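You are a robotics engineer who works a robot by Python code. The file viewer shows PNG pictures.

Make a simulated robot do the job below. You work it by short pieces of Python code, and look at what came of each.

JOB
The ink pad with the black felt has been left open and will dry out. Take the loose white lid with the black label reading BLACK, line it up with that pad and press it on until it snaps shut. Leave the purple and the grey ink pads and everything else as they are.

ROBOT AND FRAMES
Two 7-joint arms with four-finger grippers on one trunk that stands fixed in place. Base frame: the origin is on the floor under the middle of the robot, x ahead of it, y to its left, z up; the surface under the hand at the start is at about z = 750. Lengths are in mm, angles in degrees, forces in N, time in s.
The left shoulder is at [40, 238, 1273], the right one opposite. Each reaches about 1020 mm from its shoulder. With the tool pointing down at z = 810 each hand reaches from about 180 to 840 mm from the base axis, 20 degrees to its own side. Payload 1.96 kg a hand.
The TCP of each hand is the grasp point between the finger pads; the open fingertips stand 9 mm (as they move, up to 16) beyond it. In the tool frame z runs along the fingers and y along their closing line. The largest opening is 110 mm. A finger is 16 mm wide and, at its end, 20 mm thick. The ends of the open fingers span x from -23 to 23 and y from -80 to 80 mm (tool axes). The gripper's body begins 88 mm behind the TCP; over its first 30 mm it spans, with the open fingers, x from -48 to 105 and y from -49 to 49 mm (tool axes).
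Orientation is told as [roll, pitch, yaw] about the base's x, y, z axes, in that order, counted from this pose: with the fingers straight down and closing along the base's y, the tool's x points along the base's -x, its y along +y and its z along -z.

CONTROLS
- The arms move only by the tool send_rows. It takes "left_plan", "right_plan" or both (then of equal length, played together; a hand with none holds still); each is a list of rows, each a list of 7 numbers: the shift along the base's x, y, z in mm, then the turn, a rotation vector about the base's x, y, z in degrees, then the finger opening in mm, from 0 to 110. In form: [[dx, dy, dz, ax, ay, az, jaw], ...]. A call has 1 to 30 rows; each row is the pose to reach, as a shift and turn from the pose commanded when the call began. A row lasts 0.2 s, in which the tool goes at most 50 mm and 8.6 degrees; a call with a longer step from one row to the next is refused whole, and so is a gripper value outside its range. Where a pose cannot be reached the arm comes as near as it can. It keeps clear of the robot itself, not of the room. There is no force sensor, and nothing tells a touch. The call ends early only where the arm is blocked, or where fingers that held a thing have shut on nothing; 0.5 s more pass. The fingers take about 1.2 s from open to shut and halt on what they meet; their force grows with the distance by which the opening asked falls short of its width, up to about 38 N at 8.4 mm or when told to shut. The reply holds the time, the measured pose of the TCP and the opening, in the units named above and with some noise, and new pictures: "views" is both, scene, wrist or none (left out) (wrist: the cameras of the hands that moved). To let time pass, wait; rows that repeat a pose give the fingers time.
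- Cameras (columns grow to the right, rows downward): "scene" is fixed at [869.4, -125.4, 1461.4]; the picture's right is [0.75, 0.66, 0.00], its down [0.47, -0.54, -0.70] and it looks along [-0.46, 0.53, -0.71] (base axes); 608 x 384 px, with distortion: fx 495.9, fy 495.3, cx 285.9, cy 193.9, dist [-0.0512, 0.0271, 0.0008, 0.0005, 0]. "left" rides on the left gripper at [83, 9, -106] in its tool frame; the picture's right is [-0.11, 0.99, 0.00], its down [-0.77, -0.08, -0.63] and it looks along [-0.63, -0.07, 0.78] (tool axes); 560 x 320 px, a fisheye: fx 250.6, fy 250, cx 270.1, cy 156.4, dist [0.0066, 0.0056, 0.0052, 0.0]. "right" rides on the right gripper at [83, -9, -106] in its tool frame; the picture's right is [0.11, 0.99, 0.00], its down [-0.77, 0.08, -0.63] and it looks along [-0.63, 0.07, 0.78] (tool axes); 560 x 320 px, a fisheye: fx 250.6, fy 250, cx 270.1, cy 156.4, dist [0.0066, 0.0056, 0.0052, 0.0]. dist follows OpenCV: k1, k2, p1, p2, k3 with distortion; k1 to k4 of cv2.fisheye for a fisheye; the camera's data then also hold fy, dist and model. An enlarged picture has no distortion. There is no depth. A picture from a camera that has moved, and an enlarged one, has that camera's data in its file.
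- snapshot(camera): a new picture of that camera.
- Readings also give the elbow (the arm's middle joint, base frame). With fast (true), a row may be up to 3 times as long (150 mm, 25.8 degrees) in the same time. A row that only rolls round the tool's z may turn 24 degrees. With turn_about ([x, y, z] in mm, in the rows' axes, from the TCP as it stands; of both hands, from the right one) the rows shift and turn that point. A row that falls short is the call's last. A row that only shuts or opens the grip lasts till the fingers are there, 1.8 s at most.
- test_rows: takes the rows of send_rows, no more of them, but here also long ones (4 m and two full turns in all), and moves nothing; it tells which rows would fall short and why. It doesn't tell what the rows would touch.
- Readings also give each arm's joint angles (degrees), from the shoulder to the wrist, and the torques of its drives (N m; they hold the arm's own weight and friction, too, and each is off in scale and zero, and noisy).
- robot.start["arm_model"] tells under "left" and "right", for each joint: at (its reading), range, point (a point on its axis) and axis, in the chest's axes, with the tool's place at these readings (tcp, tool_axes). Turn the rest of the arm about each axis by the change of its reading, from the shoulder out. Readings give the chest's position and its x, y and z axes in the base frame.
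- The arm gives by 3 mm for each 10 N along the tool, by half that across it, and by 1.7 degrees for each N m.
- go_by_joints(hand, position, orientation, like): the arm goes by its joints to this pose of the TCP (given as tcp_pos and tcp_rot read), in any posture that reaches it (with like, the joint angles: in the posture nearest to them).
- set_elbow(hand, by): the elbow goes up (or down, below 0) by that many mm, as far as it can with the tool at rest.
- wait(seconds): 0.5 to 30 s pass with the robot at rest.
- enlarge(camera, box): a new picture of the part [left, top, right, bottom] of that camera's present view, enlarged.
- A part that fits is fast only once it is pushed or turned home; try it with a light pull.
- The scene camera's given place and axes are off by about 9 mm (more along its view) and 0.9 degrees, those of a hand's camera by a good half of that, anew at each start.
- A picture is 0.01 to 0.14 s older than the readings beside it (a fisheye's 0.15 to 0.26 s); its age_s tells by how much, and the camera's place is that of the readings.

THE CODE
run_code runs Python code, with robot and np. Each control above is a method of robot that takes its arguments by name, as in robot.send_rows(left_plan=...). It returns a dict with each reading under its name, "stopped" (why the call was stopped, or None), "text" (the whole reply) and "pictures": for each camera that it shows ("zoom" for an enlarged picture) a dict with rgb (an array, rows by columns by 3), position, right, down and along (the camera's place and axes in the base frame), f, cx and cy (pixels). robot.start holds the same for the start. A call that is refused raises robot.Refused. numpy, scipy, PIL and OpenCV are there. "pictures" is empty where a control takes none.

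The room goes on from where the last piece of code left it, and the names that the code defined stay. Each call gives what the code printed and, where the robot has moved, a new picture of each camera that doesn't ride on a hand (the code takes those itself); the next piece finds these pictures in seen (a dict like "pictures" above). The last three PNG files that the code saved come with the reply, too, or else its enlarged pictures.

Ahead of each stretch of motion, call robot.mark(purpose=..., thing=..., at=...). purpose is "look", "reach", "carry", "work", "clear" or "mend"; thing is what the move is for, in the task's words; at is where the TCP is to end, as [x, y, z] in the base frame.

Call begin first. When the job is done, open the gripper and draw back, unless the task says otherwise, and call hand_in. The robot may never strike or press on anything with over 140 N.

Request:
begin()

```text
The code runs in /workdir/runs/start0.
t: 0.0
left_tcp_pos: [401.6, 535.9, 1025.1]
left_tcp_rot: [0.0, 0.0, 28.3]
left_finger_gap: 110.2
left_joint angles: [77.2, -8.3, 79.9, 118.2, 50.9, 129.4, 53.7]
left_joint torques: [29.3, 0.82, -11.21, 2.44, 0.35, 0.09, -0.13]
left_elbow: [472.5, 208.2, 1180.9]
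right_tcp_pos: [590.2, 0.2, 1048.7]
right_tcp_rot: [0.0, 0.0, 28.2]
right_finger_gap: 110.0
right_joint angles: [87.6, 15.5, -86.0, 91.8, 125.6, -114.4, 85.7]
right_joint torques: [33.26, -2.03, 12.01, -1.32, -0.07, -0.19, 0.08]
right_elbow: [472.4, -324.7, 1258.6]
chest position: [1.3, 0.6, 1273.1]
chest axes: [[1.0, 0.0, 0.0], [0.0, 1.0, 0.0], [0.0, 0.0, 1.0]]
at 0 s; pictures: scene
```

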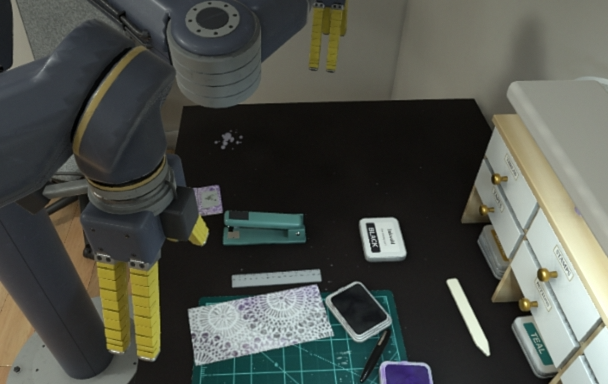

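```python
import numpy as np, cv2
from PIL import Image
print(robot.start.keys())
print(robot.start['arm_model'])
def save(p,name,s=1):
    im=Image.fromarray(p['rgb'])
    if s!=1: im=im.resize((int(im.width*s),int(im.height*s)),Image.LANCZOS)
    im.save(name)
z1=robot.enlarge(camera='scene',box=[300,200,450,350])['pictures']['zoom']
print({k:v for k,v in z1.items() if k!='rgb'}, z1['rgb'].shape)
save(z1,'a.png')
for c in ['left','right']:
    p=robot.snapshot(camera=c)['pictures'][c]
    print({k:v for k,v in p.items() if k!='rgb'})
    save(p,c+'.png',2)
```

```text
dict_keys(['stopped', 'text', 't', 'left_tcp_pos', 'left_tcp_rot', 'left_finger_gap', 'left_joint angles', 'left_joint torques', 'left_elbow', 'right_tcp_pos', 'right_tcp_rot', 'right_finger_gap', 'right_joint angles', 'right_joint torques', 'right_elbow', 'chest position', 'chest axes', 'pictures', 'arm_model'])
{'left': {'at': [77.2, -8.28, 79.94, 118.2, 50.92, 129.39, 53.7], 'range': [[-66.0, 170.0], [-23.0, 147.0], [-147.0, 147.0], [2.0, 144.0], [-164.0, 164.0], [-164.0, 164.0], [-172.0, 172.0]], 'point': [[40.0, 161.1, 0.0], [40.0, 238.3, 0.0], [168.1, 219.2, -29.1], [472.9, 206.8, -92.4], [470.8, 319.7, -71.8], [400.7, 536.2, -19.0], [400.7, 536.2, -74.0]], 'axis': [[0.0, -1.0, 0.0], [0.2215, 0.0, 0.9752], [-0.965, 0.144, 0.2192], [0.1936, -0.1729, 0.9657], [0.3001, -0.9267, -0.226], [-0.3721, -0.7821, 0.4998], [-0.0001, -0.0004, 1.0]], 'slides': [False, False, False, False, False, False, False], 'tcp': [400.7, 536.3, -246.8], 'tool_axes': [[-0.8809, -0.4734, -0.0002], [-0.4734, 0.8809, 0.0003], [0.0001, 0.0004, -1.0]]}, 'right': {'at': [87.61, 15.54, -85.97, 91.77, 125.58, -114.44, 85.68], 'range': [[-66.0, 170.0], [-23.0, 147.0], [-147.0, 147.0], [2.0, 144.0], [-164.0, 164.0], [-164.0, 164.0], [-172.0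, 172.0]], 'point': [[40.0, -161.1, 0.0], [40.0, -238.3, 0.0], [167.8, -273.9, -5.3], [474.9, -325.0, -15.8], [533.4, -226.4, -10.5], [589.4, -0.1, 3.6], [589.5, -0.1, -51.4]], 'axis': [[0.0, -1.0, 0.0], [-0.0417, 0.0, -0.9991], [0.9626, -0.2678, -0.0402], [0.0228, -0.0678, 0.9974], [0.2399, 0.9689, 0.0604], [0.792, 0.3512, -0.4994], [0.0009, 0.0, -1.0]], 'slides': [False, False, False, False, False, False, False], 'tcp': [589.6, -0.1, -224.2], 'tool_axes': [[-0.8809, -0.4733, -0.0008], [-0.4733, 0.8809, -0.0004], [0.0009, 0.0, -1.0]]}}
{'position': array([ 869.4, -125.4, 1461.4]), 'right': array([0.7532, 0.6578, 0.    ]), 'down': array([ 0.4672, -0.535 , -0.7039]), 'along': array([-0.463 ,  0.5302, -0.7103]), 'f': 1257.2, 'cx': 76.1, 'cy': -15.5, 'age_s': 0.097} (384, 608, 3)
{'position': array([ 323.8,  505.6, 1132.5]), 'right': array([-3.773e-01,  9.262e-01,  7.000e-04]), 'down': array([0.7197, 0.2927, 0.6296]), 'along': array([ 0.5828,  0.2381, -0.7769]), 'f': 250.6, 'cx': 270.1, 'cy': 156.4, 'fy': 250.0, 'dist': array([0.0066, 0.0056, 0.0052, 0.    ]), 'model': 'fisheye', 'age_s': 0.222}
{'position': array([ 522.3,  -48.2, 1153.3]), 'right': array([-5.646e-01,  8.253e-01,  4.000e-04]), 'down': array([0.641 , 0.4382, 0.6302]), 'along': array([ 0.5199,  0.3561, -0.7764]), 'f': 250.6, 'cx': 270.1, 'cy': 156.4, 'fy': 250.0, 'dist': array([0.0066, 0.0056, 0.0052, 0.    ]), 'model': 'fisheye', 'age_s': 0.2}
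at 0 s; pictures: a.png, left.png, right.png
```

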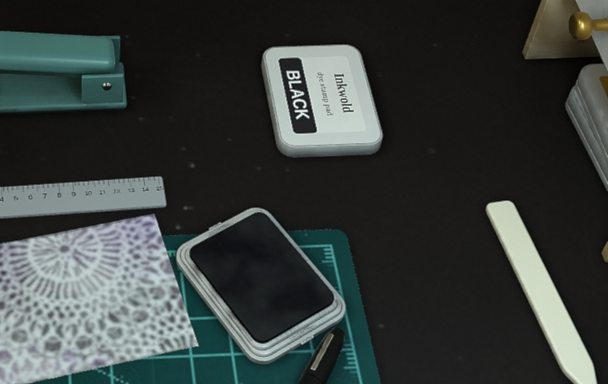

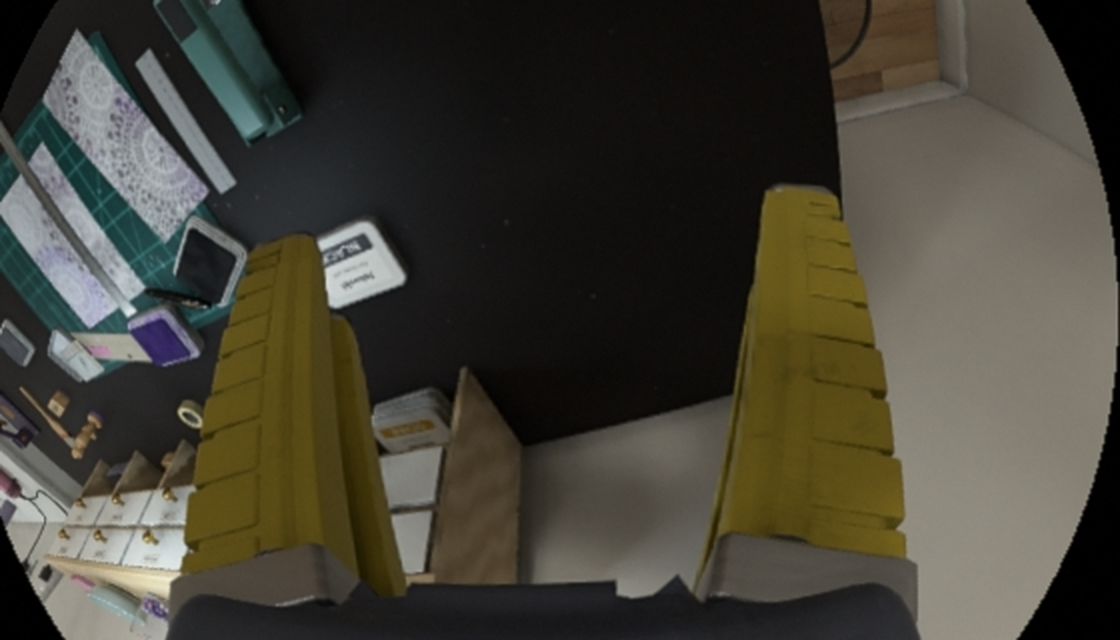

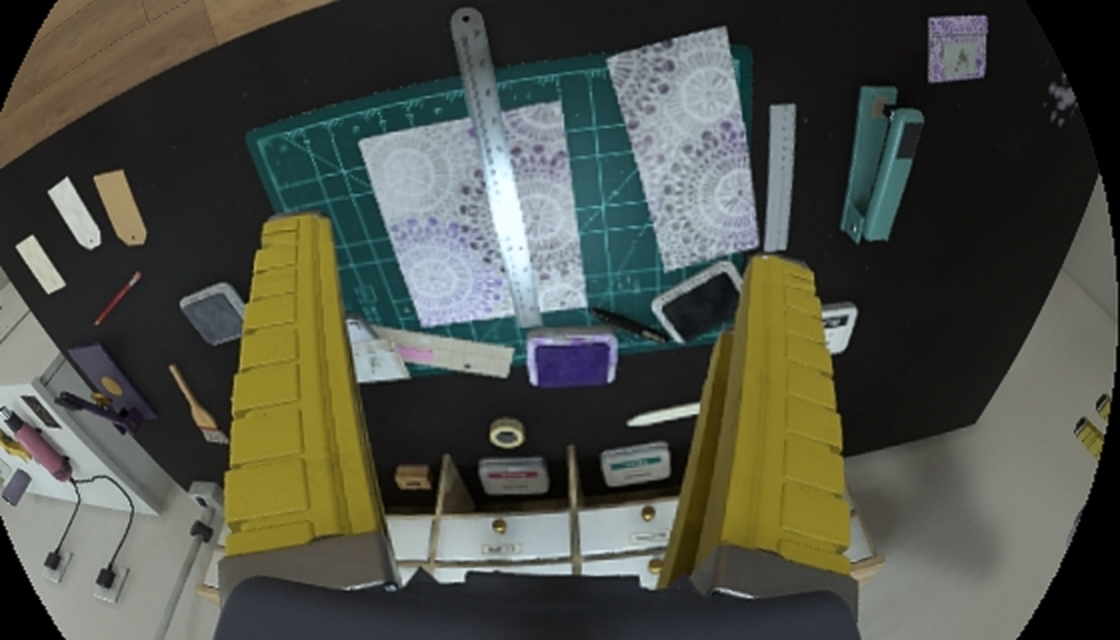

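```python
zl=robot.enlarge(camera='scene',box=[333,208,433,271])['pictures']['zoom']
zp=robot.enlarge(camera='scene',box=[305,276,415,346])['pictures']['zoom']
for z in (zl,zp): print({k:v for k,v in z.items() if k!='rgb'}, z['rgb'].shape)
save(zl,'a.png',2); save(zp,'b.png',2)
zr=robot.enlarge(camera='right',box=[290,110,410,185])['pictures']['zoom']
print({k:v for k,v in zr.items() if k!='rgb'}, zr['rgb'].shape)
save(zr,'c.png',2)
```

```text
{'position': array([ 869.4, -125.4, 1461.4]), 'right': array([0.7532, 0.6578, 0.    ]), 'down': array([ 0.4672, -0.535 , -0.7039]), 'along': array([-0.463 ,  0.5302, -0.7103]), 'f': 2993.5, 'cx': -284.5, 'cy': -84.9, 'age_s': 0.097} (384, 608, 3)
{'position': array([ 869.4, -125.4, 1461.4]), 'right': array([0.7532, 0.6578, 0.    ]), 'down': array([ 0.4672, -0.535 , -0.7039]), 'along': array([-0.463 ,  0.5302, -0.7103]), 'f': 2680.1, 'cx': -98.8, 'cy': -444.6, 'age_s': 0.097} (384, 608, 3)
{'position': array([ 522.3,  -48.2, 1153.3]), 'right': array([-5.646e-01,  8.253e-01,  4.000e-04]), 'down': array([0.641 , 0.4382, 0.6302]), 'along': array([ 0.5199,  0.3561, -0.7764]), 'f': 1015.8, 'cx': -80.8, 'cy': 321.2, 'age_s': 0.2} (560, 560, 3)
at 0 s; pictures: a.png, b.png, c.png
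```

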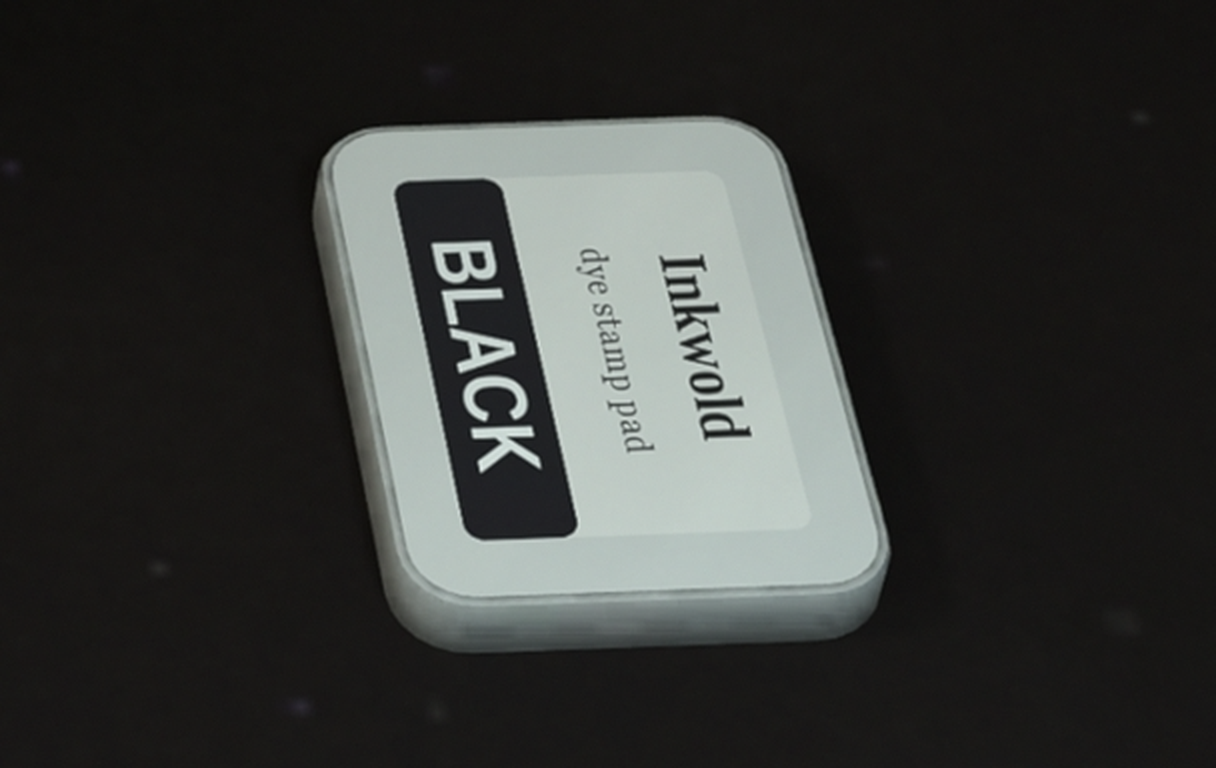

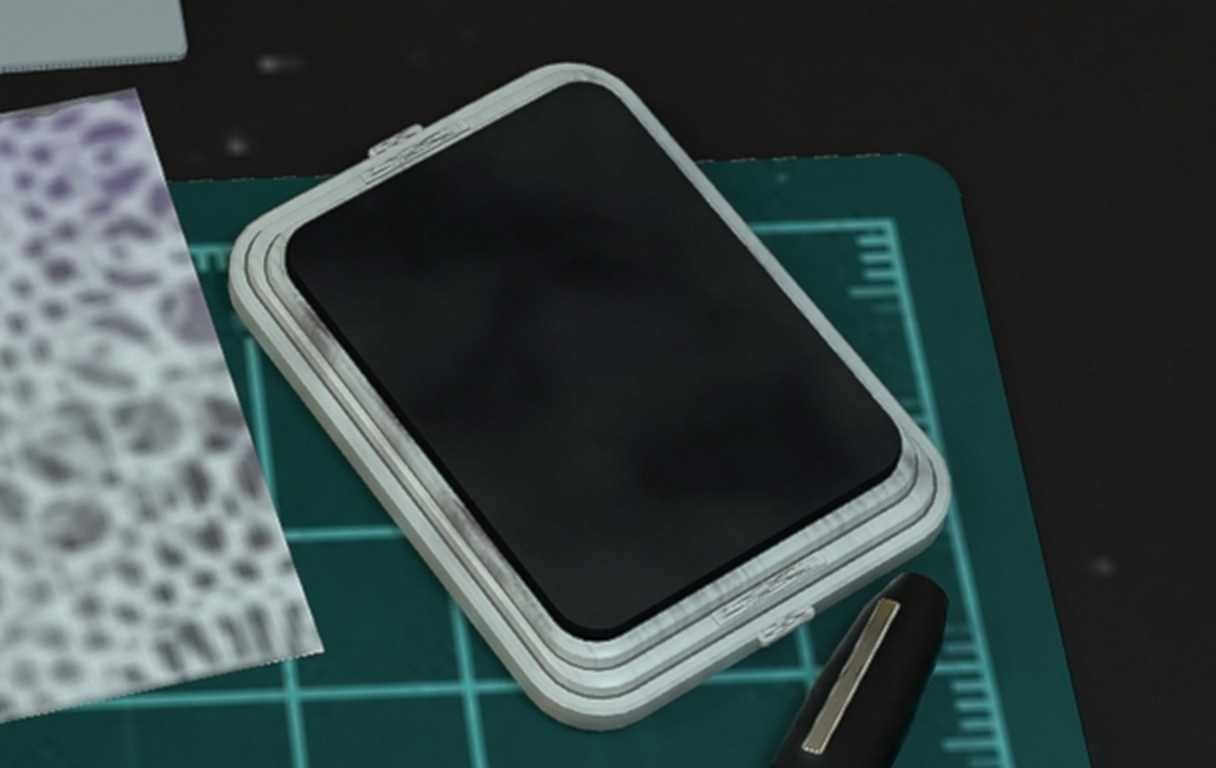

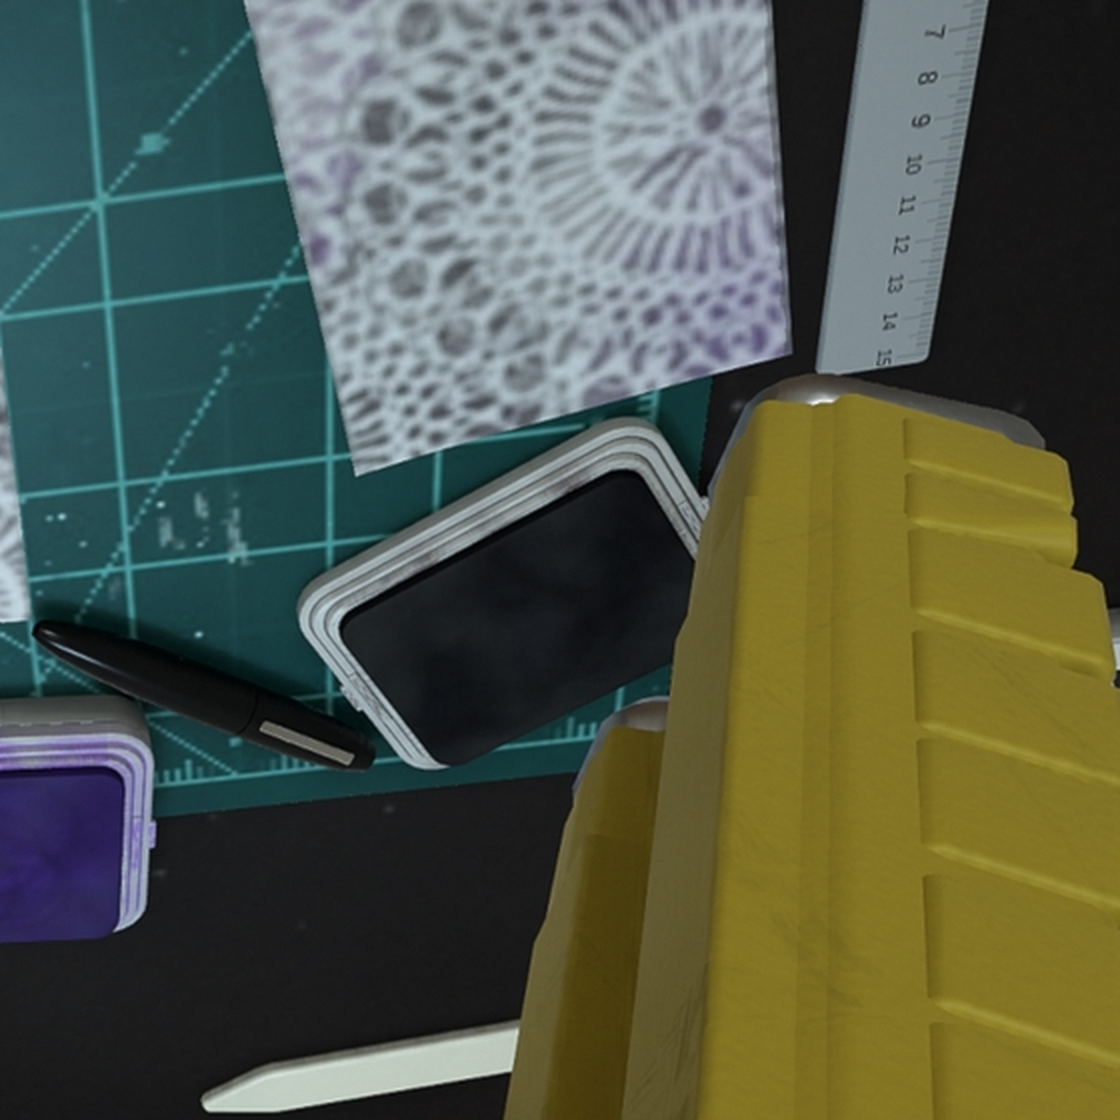

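```python
def ray(p,u,v):
    x=(u-p['cx'])/p['f']; y=(v-p['cy'])/p.get('fy',p['f'])
    if 'dist' in p:
        K=np.array([[p['f'],0,p['cx']],[0,p.get('fy',p['f']),p['cy']],[0,0,1]])
        pt=np.array([[[u,v]]],float)
        if p.get('model')=='fisheye': x,y=cv2.fisheye.undistortPoints(pt,K,np.array(p['dist']))[0,0]
        else: x,y=cv2.undistortPoints(pt,K,np.array(p['dist']))[0,0]
    d=np.array(p['along'])+x*np.array(p['right'])+y*np.array(p['down'])
    return np.array(p['position'],float),d/np.linalg.norm(d)
def onz(p,u,v,z):
    o,d=ray(p,u,v); return o+d*(z-o[2])/d[2]
def proj(p,P):
    D=np.atleast_2d(P)-p['position']
    z=D@p['along']
    return np.stack([p['cx']+p['f']*(D@p['right'])/z,p['cy']+p['f']*(D@p['down'])/z],-1)
def tri(rs):
    A=np.zeros((3,3));b=np.zeros(3)
    for o,d in rs:
        M=np.eye(3)-np.outer(d,d);A+=M;b+=M@o
    P=np.linalg.solve(A,b)
    return P,[round(float(np.linalg.norm(np.cross(P-o,d))),2) for o,d in rs]
np.set_printoptions(precision=2,suppress=True)
for uv in [(320,128),(768,114),(895,590),(405,607)]:
    print(onz(zl,uv[0]/2,uv[1]/2,762))
for uv in [(272,243),(594,66),(917,457),(584,653)]:
    print(onz(zp,uv[0]/2,uv[1]/2,767))
zll=robot.enlarge(camera='left',box=[135,95,215,170])['pictures']['zoom']
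zlp=robot.enlarge(camera='left',box=[60,80,140,175])['pictures']['zoom']
zg=robot.enlarge(camera='right',box=[70,120,150,200])['pictures']['zoom']
for z in (zll,zlp,zg): print({k:v for k,v in z.items() if k!='rgb'}, z['rgb'].shape)
save(zll,'a.png',2); save(zlp,'b.png',2); save(zg,'c.png',1)
```

```text
[561.68 438.83 762.  ]
[612.98 487.54 762.  ]
[677.39 419.65 762.  ]
[625.24 369.99 762.  ]
[628.23 258.45 767.  ]
[646.3  316.64 767.  ]
[721.42 291.53 767.  ]
[702.99 233.8  767.  ]
{'position': array([ 323.8,  505.6, 1132.5]), 'right': array([-0.38,  0.93,  0.  ]), 'down': array([0.72, 0.29, 0.63]), 'along': array([ 0.58,  0.24, -0.78]), 'f': 1449.2, 'cx': 883.8, 'cy': 437.4, 'age_s': 0.222} (560, 560, 3)
{'position': array([ 323.8,  505.6, 1132.5]), 'right': array([-0.38,  0.93,  0.  ]), 'down': array([0.72, 0.29, 0.63]), 'along': array([ 0.58,  0.24, -0.78]), 'f': 979.8, 'cx': 1119.3, 'cy': 435.9, 'age_s': 0.222} (560, 560, 3)
{'position': array([ 522.3,  -48.2, 1153.3]), 'right': array([-0.56,  0.83,  0.  ]), 'down': array([0.64, 0.44, 0.63]), 'along': array([ 0.52,  0.36, -0.78]), 'f': 1099.5, 'cx': 1129.9, 'cy': 259.0, 'age_s': 0.2} (560, 560, 3)
at 0 s; pictures: a.png, b.png, c.png
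```

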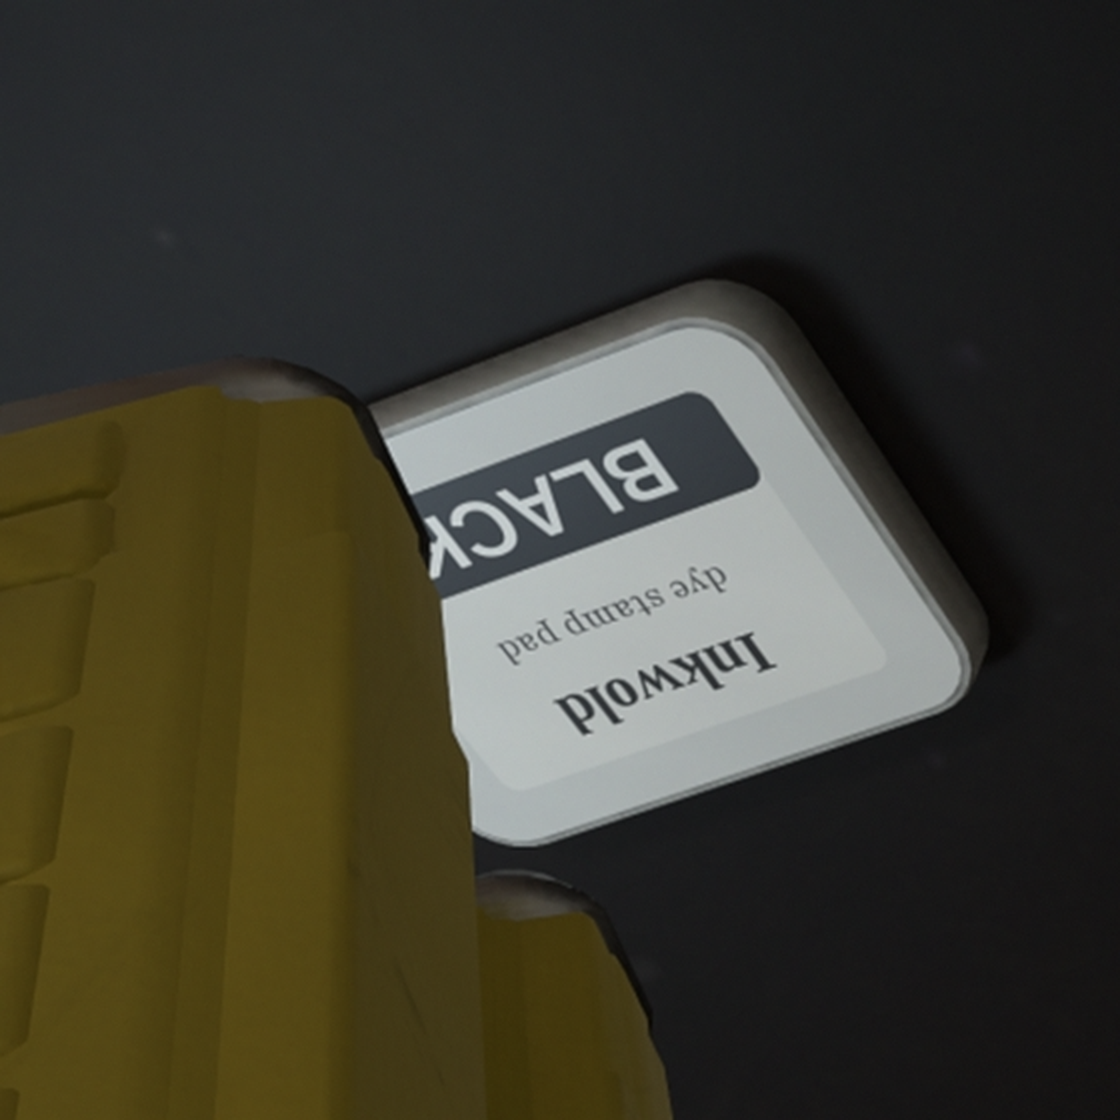

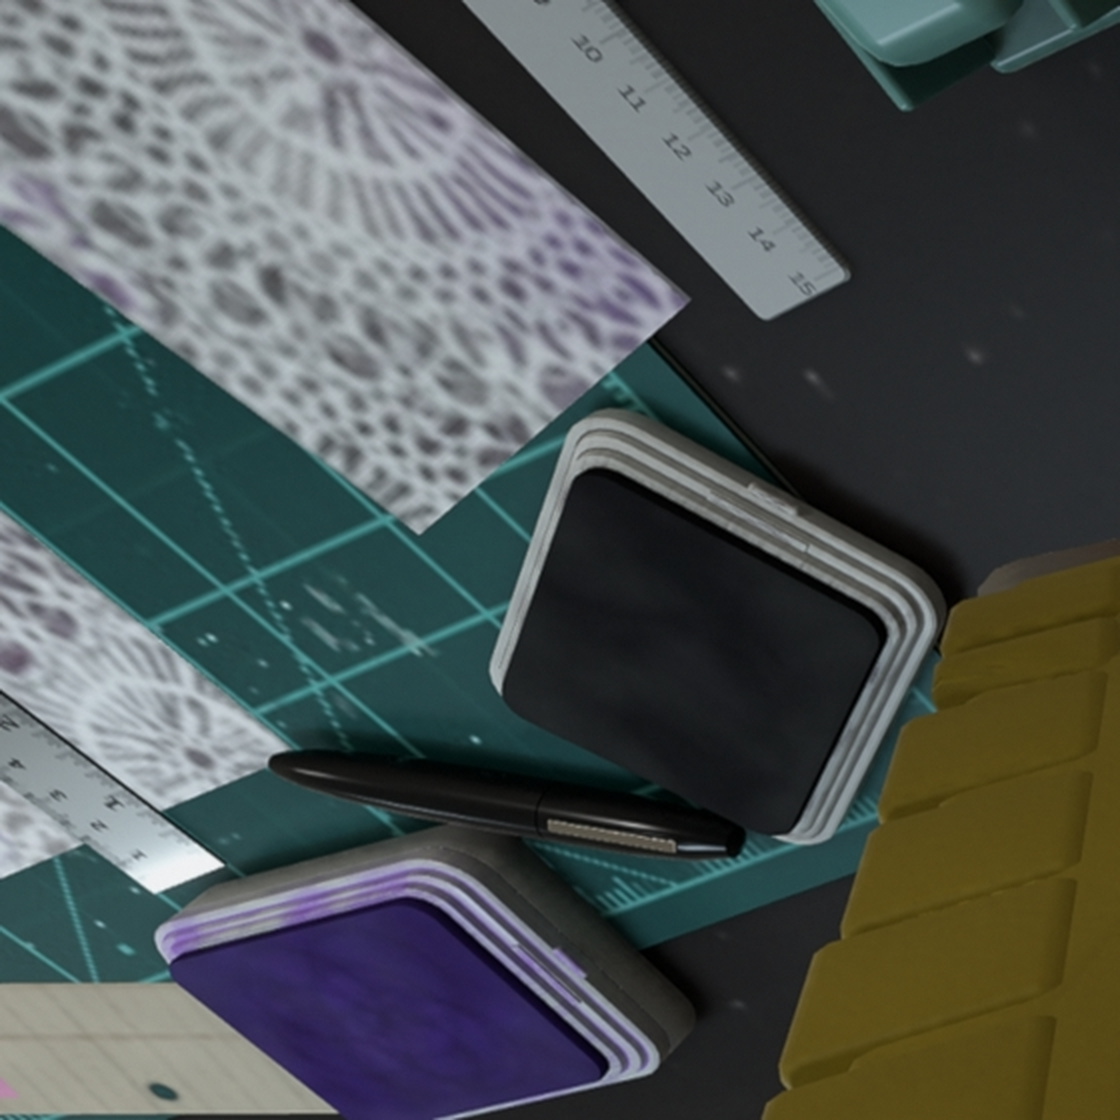

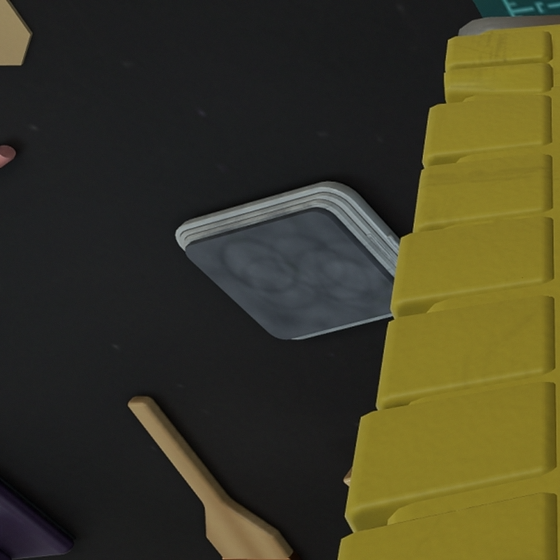

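```python
np.set_printoptions(precision=3,suppress=True)
pts={'paperA':[(zp,135,88),(zr,792,353),(zlp,690,299)],
'paperB':[(zp,324,651),(zr,356,476),(zlp,421,535)],
'spot1':[(zp,236,146),(zr,737,407),(zlp,732,374)],
'spot2':[(zp,268,64),(zlp,812,377)],
'clip1':[(zp,813,750),(zr,262,728),(zlp,548,827)],
'clip2':[(zp,889,602),(zr,354,760),(zlp,677,847)],
'lidB':[(zl,490,241),(zll,677,490)],
'lidI':[(zl,704,256),(zll,776,669)],
'spot3':[(zl,437,73),(zll,965,353)],
'spot4':[(zl,876,263),(zll,936,760)],
'spot5':[(zl,158,568),(zll,165,237)],
}
for k,v in pts.items(): print(k,*tri([ray(p,(u-.5)/2,(w-.5)/2) for p,u,w in v]))
sc=robot.start['pictures']['scene']
for uv in [(462,222),(492,301),(305,243),(303,214)]: print(uv,onz(sc,*uv,750))
print(robot.test_rows(left_plan=[[619-401.6,429-535.9,860-1025,0,0,-46.5-28.3,100],[619-401.6,429-535.9,765-1025,0,0,-46.5-28.3,100],[675-401.6,275-535.9,810-1025,0,0,-17.5-28.3,100],[675-401.6,275-535.9,765-1025,0,0,-17.5-28.3,100]])['text'])
zc=robot.enlarge(camera='scene',box=[340,60,608,384])['pictures']['zoom']; save(zc,'a.png',2)
zf=robot.enlarge(camera='scene',box=[280,0,390,80])['pictures']['zoom']; save(zf,'b.png',2)
zf2=robot.enlarge(camera='scene',box=[60,250,200,375])['pictures']['zoom']; save(zf2,'c.png',2)
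```

```text
paperA [593.324 272.979 749.518] [5.26, 6.28, 2.25]
paperB [674.923 213.734 750.85 ] [5.29, 6.24, 2.36]
spot1 [610.902 277.201 745.728] [5.46, 6.49, 2.34]
spot2 [600.983 295.532 747.667] [0.56, 0.56]
clip1 [739.932 239.414 765.252] [5.61, 6.58, 2.46]
clip2 [735.365 266.801 764.533] [5.41, 6.29, 2.35]
lidB [594.753 439.945 760.01 ] [1.49, 1.49]
lidI [621.453 459.247 760.254] [1.76, 1.76]
spot3 [563.395 473.824 747.958] [1.45, 1.45]
spot4 [638.595 485.344 749.105] [2.03, 2.03]
spot5 [588.81  362.708 747.776] [1.05, 1.05]
(462, 222) [710.687 571.062 750.   ]
(492, 301) [832.163 442.369 750.   ]
(305, 243) [515.883 332.839 750.   ]
(303, 214) [466.872 386.027 750.   ]
every row is in reach
at 0 s; pictures: scene, a.png, b.png, c.png
```

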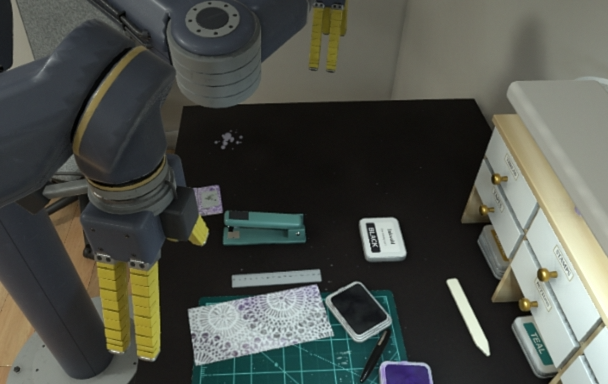

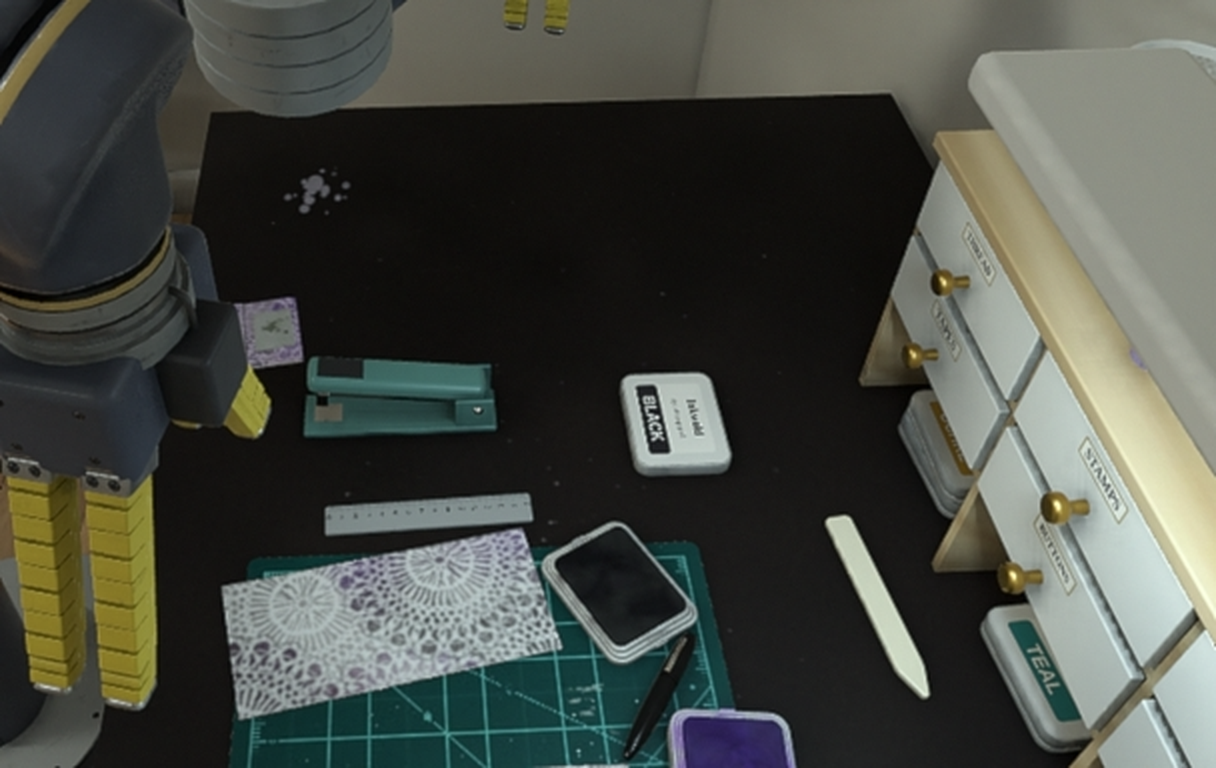

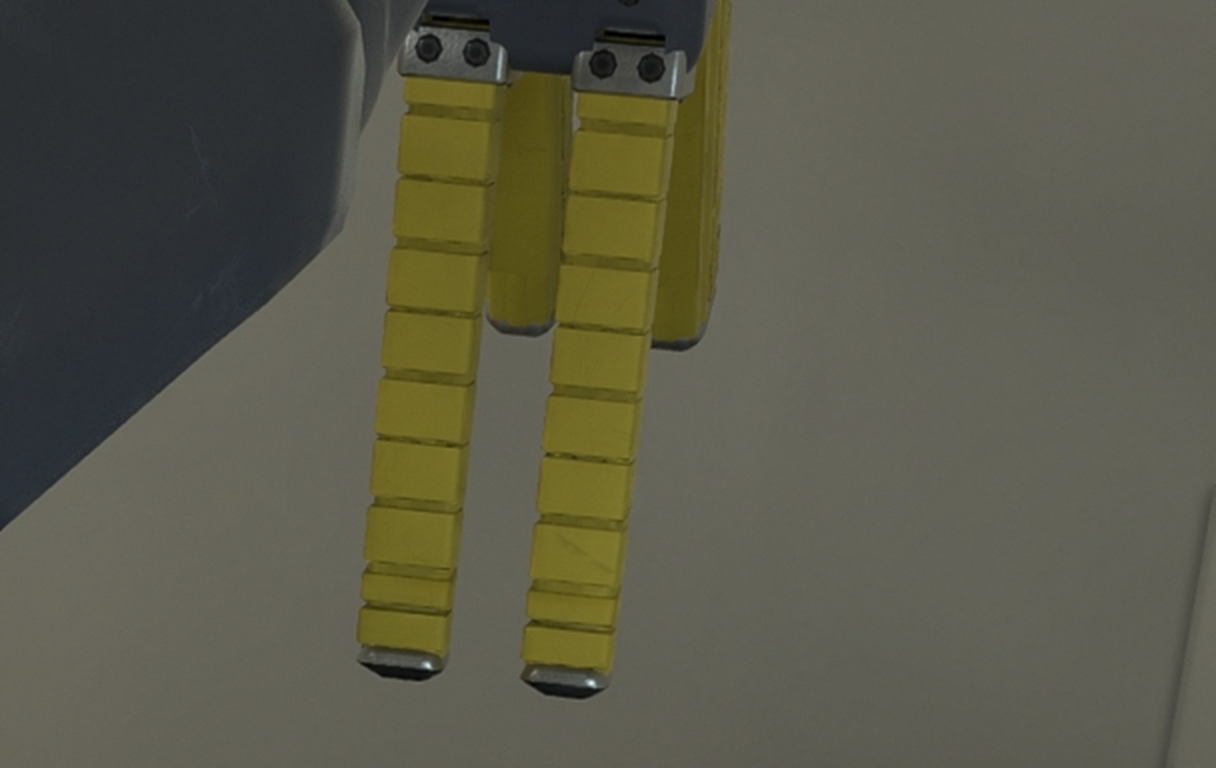

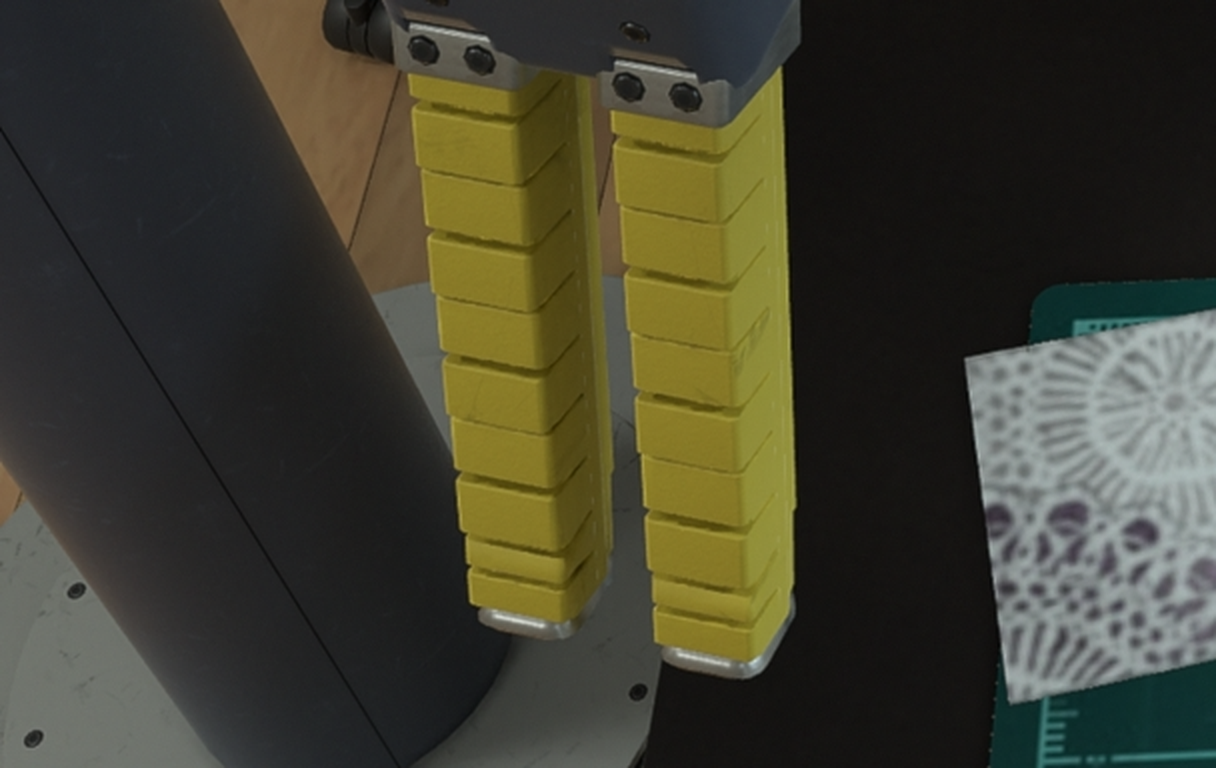

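```python
from scipy.spatial.transform import Rotation as Rot
views=[]
def grab(cam,box,tag):
    r=robot.enlarge(camera=cam,box=box); p=dict(r['pictures']['zoom']); p['cam']=cam; p['tag']=tag; p['box']=box
    p['read']={k:v for k,v in r.items() if k not in('pictures',)}
    views.append(p); return p
s0=[grab('left',b,'L0') for b in ([20,10,140,130],[60,0,180,120],[30,80,130,180],[130,70,250,190],[170,170,270,270])]
print(s0[0]['read'])
scv=[grab('scene',b,'S') for b in ([180,270,340,370],[210,195,370,295],[180,110,340,220],[320,270,500,384],[330,130,490,280])]
cmd={'p':np.array(robot.start['left_tcp_pos'],float),'yaw':28.3,'jaw':110.}
cmd['p']=np.array([401.2,536.1,1025.6])
log=[]
def show(r):
    print(r['t'],r['stopped'],r['left_tcp_pos'],r['left_tcp_rot'],r['left_finger_gap'],r['left_joint angles'],r['left_joint torques'],r['left_elbow'])
def play(ps,yaws,jaws):
    rows=[[*(np.array(p)-cmd['p']).tolist(),0,0,float(y-cmd['yaw']),float(j)] for p,y,j in zip(ps,yaws,jaws)]
    r=robot.send_rows(left_plan=rows)
    cmd['p']=np.array(ps[-1],float);cmd['yaw']=yaws[-1];cmd['jaw']=jaws[-1]
    log.append((dict(cmd),{k:v for k,v in r.items() if k!='pictures'}));show(r);return r
def ease(n):
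    t=np.arange(1,n+1)/n; return t*t*(3-2*t)
def go(p,yaw=None,jaw=None,n=8):
    yaw=cmd['yaw'] if yaw is None else yaw; jaw=cmd['jaw'] if jaw is None else jaw
    s=ease(n); p=np.array(p,float)
    return play([cmd['p']+(p-cmd['p'])*k for k in s],[cmd['yaw']+(yaw-cmd['yaw'])*k for k in s],[cmd['jaw']+(jaw-cmd['jaw'])*k for k in s])
robot.mark(purpose='reach',thing='white lid labelled BLACK',at=[619,430,830])
r=go([619,430,830],-46.5,94,n=15)
p=robot.snapshot(camera='left')['pictures']['left']; save(p,'left.png',2)
```

```text
{'stopped': None, 'text': '1.10 times; it has an f, cx and cy of its own', '1.10 times; it has an f, cx and cy of its own': ''}
3.5 None [619.3, 430.2, 831.8] [0.2, 0.2, -46.7] 95.9 [59.4, -15.8, 72.4, 80.4, 83.2, 112.9, 37.1] [33.51, 0.11, -11.18, 5.39, 0.36, 0.06, -0.15] [420.7, 147.0, 1060.6]
at 4 s; pictures: scene, left.png
```

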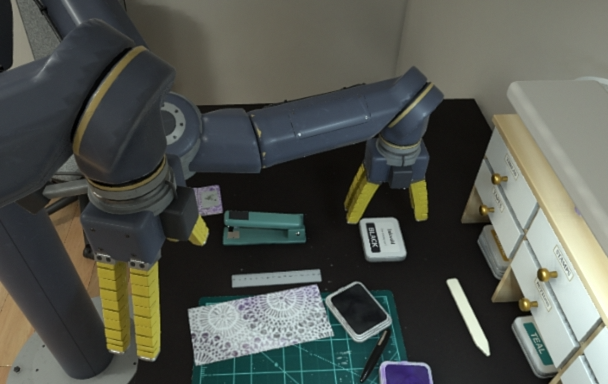

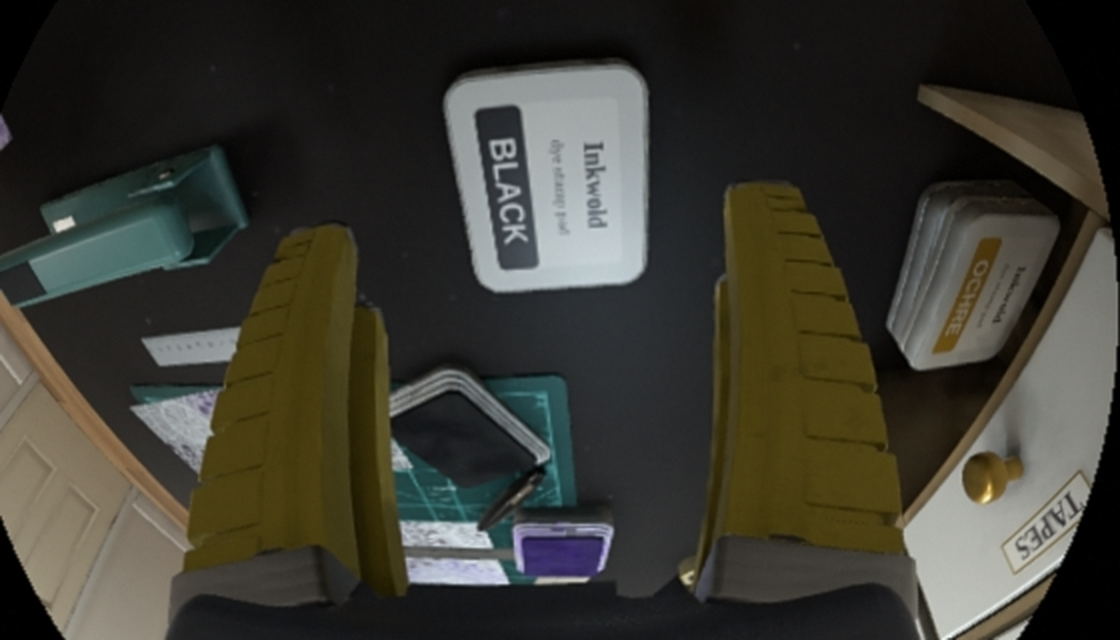

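```python
s1=[grab('left',b,'L1') for b in ([205,20,345,160],[180,165,300,285],[20,50,160,190],[60,140,160,240],[420,30,540,190])]
for p in s1: print(p['position'],p['right'],p['down'],p['along'],p['f'],p['cx'],p['cy'])
for p in s0: print(p['position'],p['right'],p['down'],p['along'],p['f'],p['cx'],p['cy'])
r=robot.snapshot(camera='left'); print(r['text']); print(r.keys())
f1=grab('scene',[330,150,450,270],'S1')
save(s1[0],'a.png',2);save(s1[1],'b.png',2);save(f1,'c.png',2)
```

```text
[569.1 496.5 937.7] [0.795 0.606 0.002] [ 0.471 -0.621  0.626] [ 0.381 -0.497 -0.779] 874.5 259.0 547.0
[569.1 496.5 937.7] [0.795 0.606 0.002] [ 0.471 -0.621  0.626] [ 0.381 -0.497 -0.779] 1004.7 421.6 -34.7
[569.1 496.5 937.7] [0.795 0.606 0.002] [ 0.471 -0.621  0.626] [ 0.381 -0.497 -0.779] 476.6 785.0 398.8
[569.1 496.5 937.7] [0.795 0.606 0.002] [ 0.471 -0.621  0.626] [ 0.381 -0.497 -0.779] 820.8 945.5 126.4
[569.1 496.5 937.7] [0.795 0.606 0.002] [ 0.471 -0.621  0.626] [ 0.381 -0.497 -0.779] 236.6 52.4 507.3
[ 323.8  505.6 1132.5] [-0.377  0.926  0.001] [0.72  0.293 0.63 ] [ 0.583  0.238 -0.777] 276.1 591.9 591.9
[ 323.8  505.6 1132.5] [-0.377  0.926  0.001] [0.72  0.293 0.63 ] [ 0.583  0.238 -0.777] 592.4 784.0 617.8
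[ 323.8  505.6 1132.5] [-0.377  0.926  0.001] [0.72  0.293 0.63 ] [ 0.583  0.238 -0.777] 680.1 985.3 390.4
[ 323.8  505.6 1132.5] [-0.377  0.926  0.001] [0.72  0.293 0.63 ] [ 0.583  0.238 -0.777] 978.9 638.5 403.6
[ 323.8  505.6 1132.5] [-0.377  0.926  0.001] [0.72  0.293 0.63 ] [ 0.583  0.238 -0.777] 1211.4 555.5 -66.3
taken
dict_keys(['stopped', 'text', 'taken', 'pictures'])
at 4 s; pictures: a.png, b.png, c.png
```

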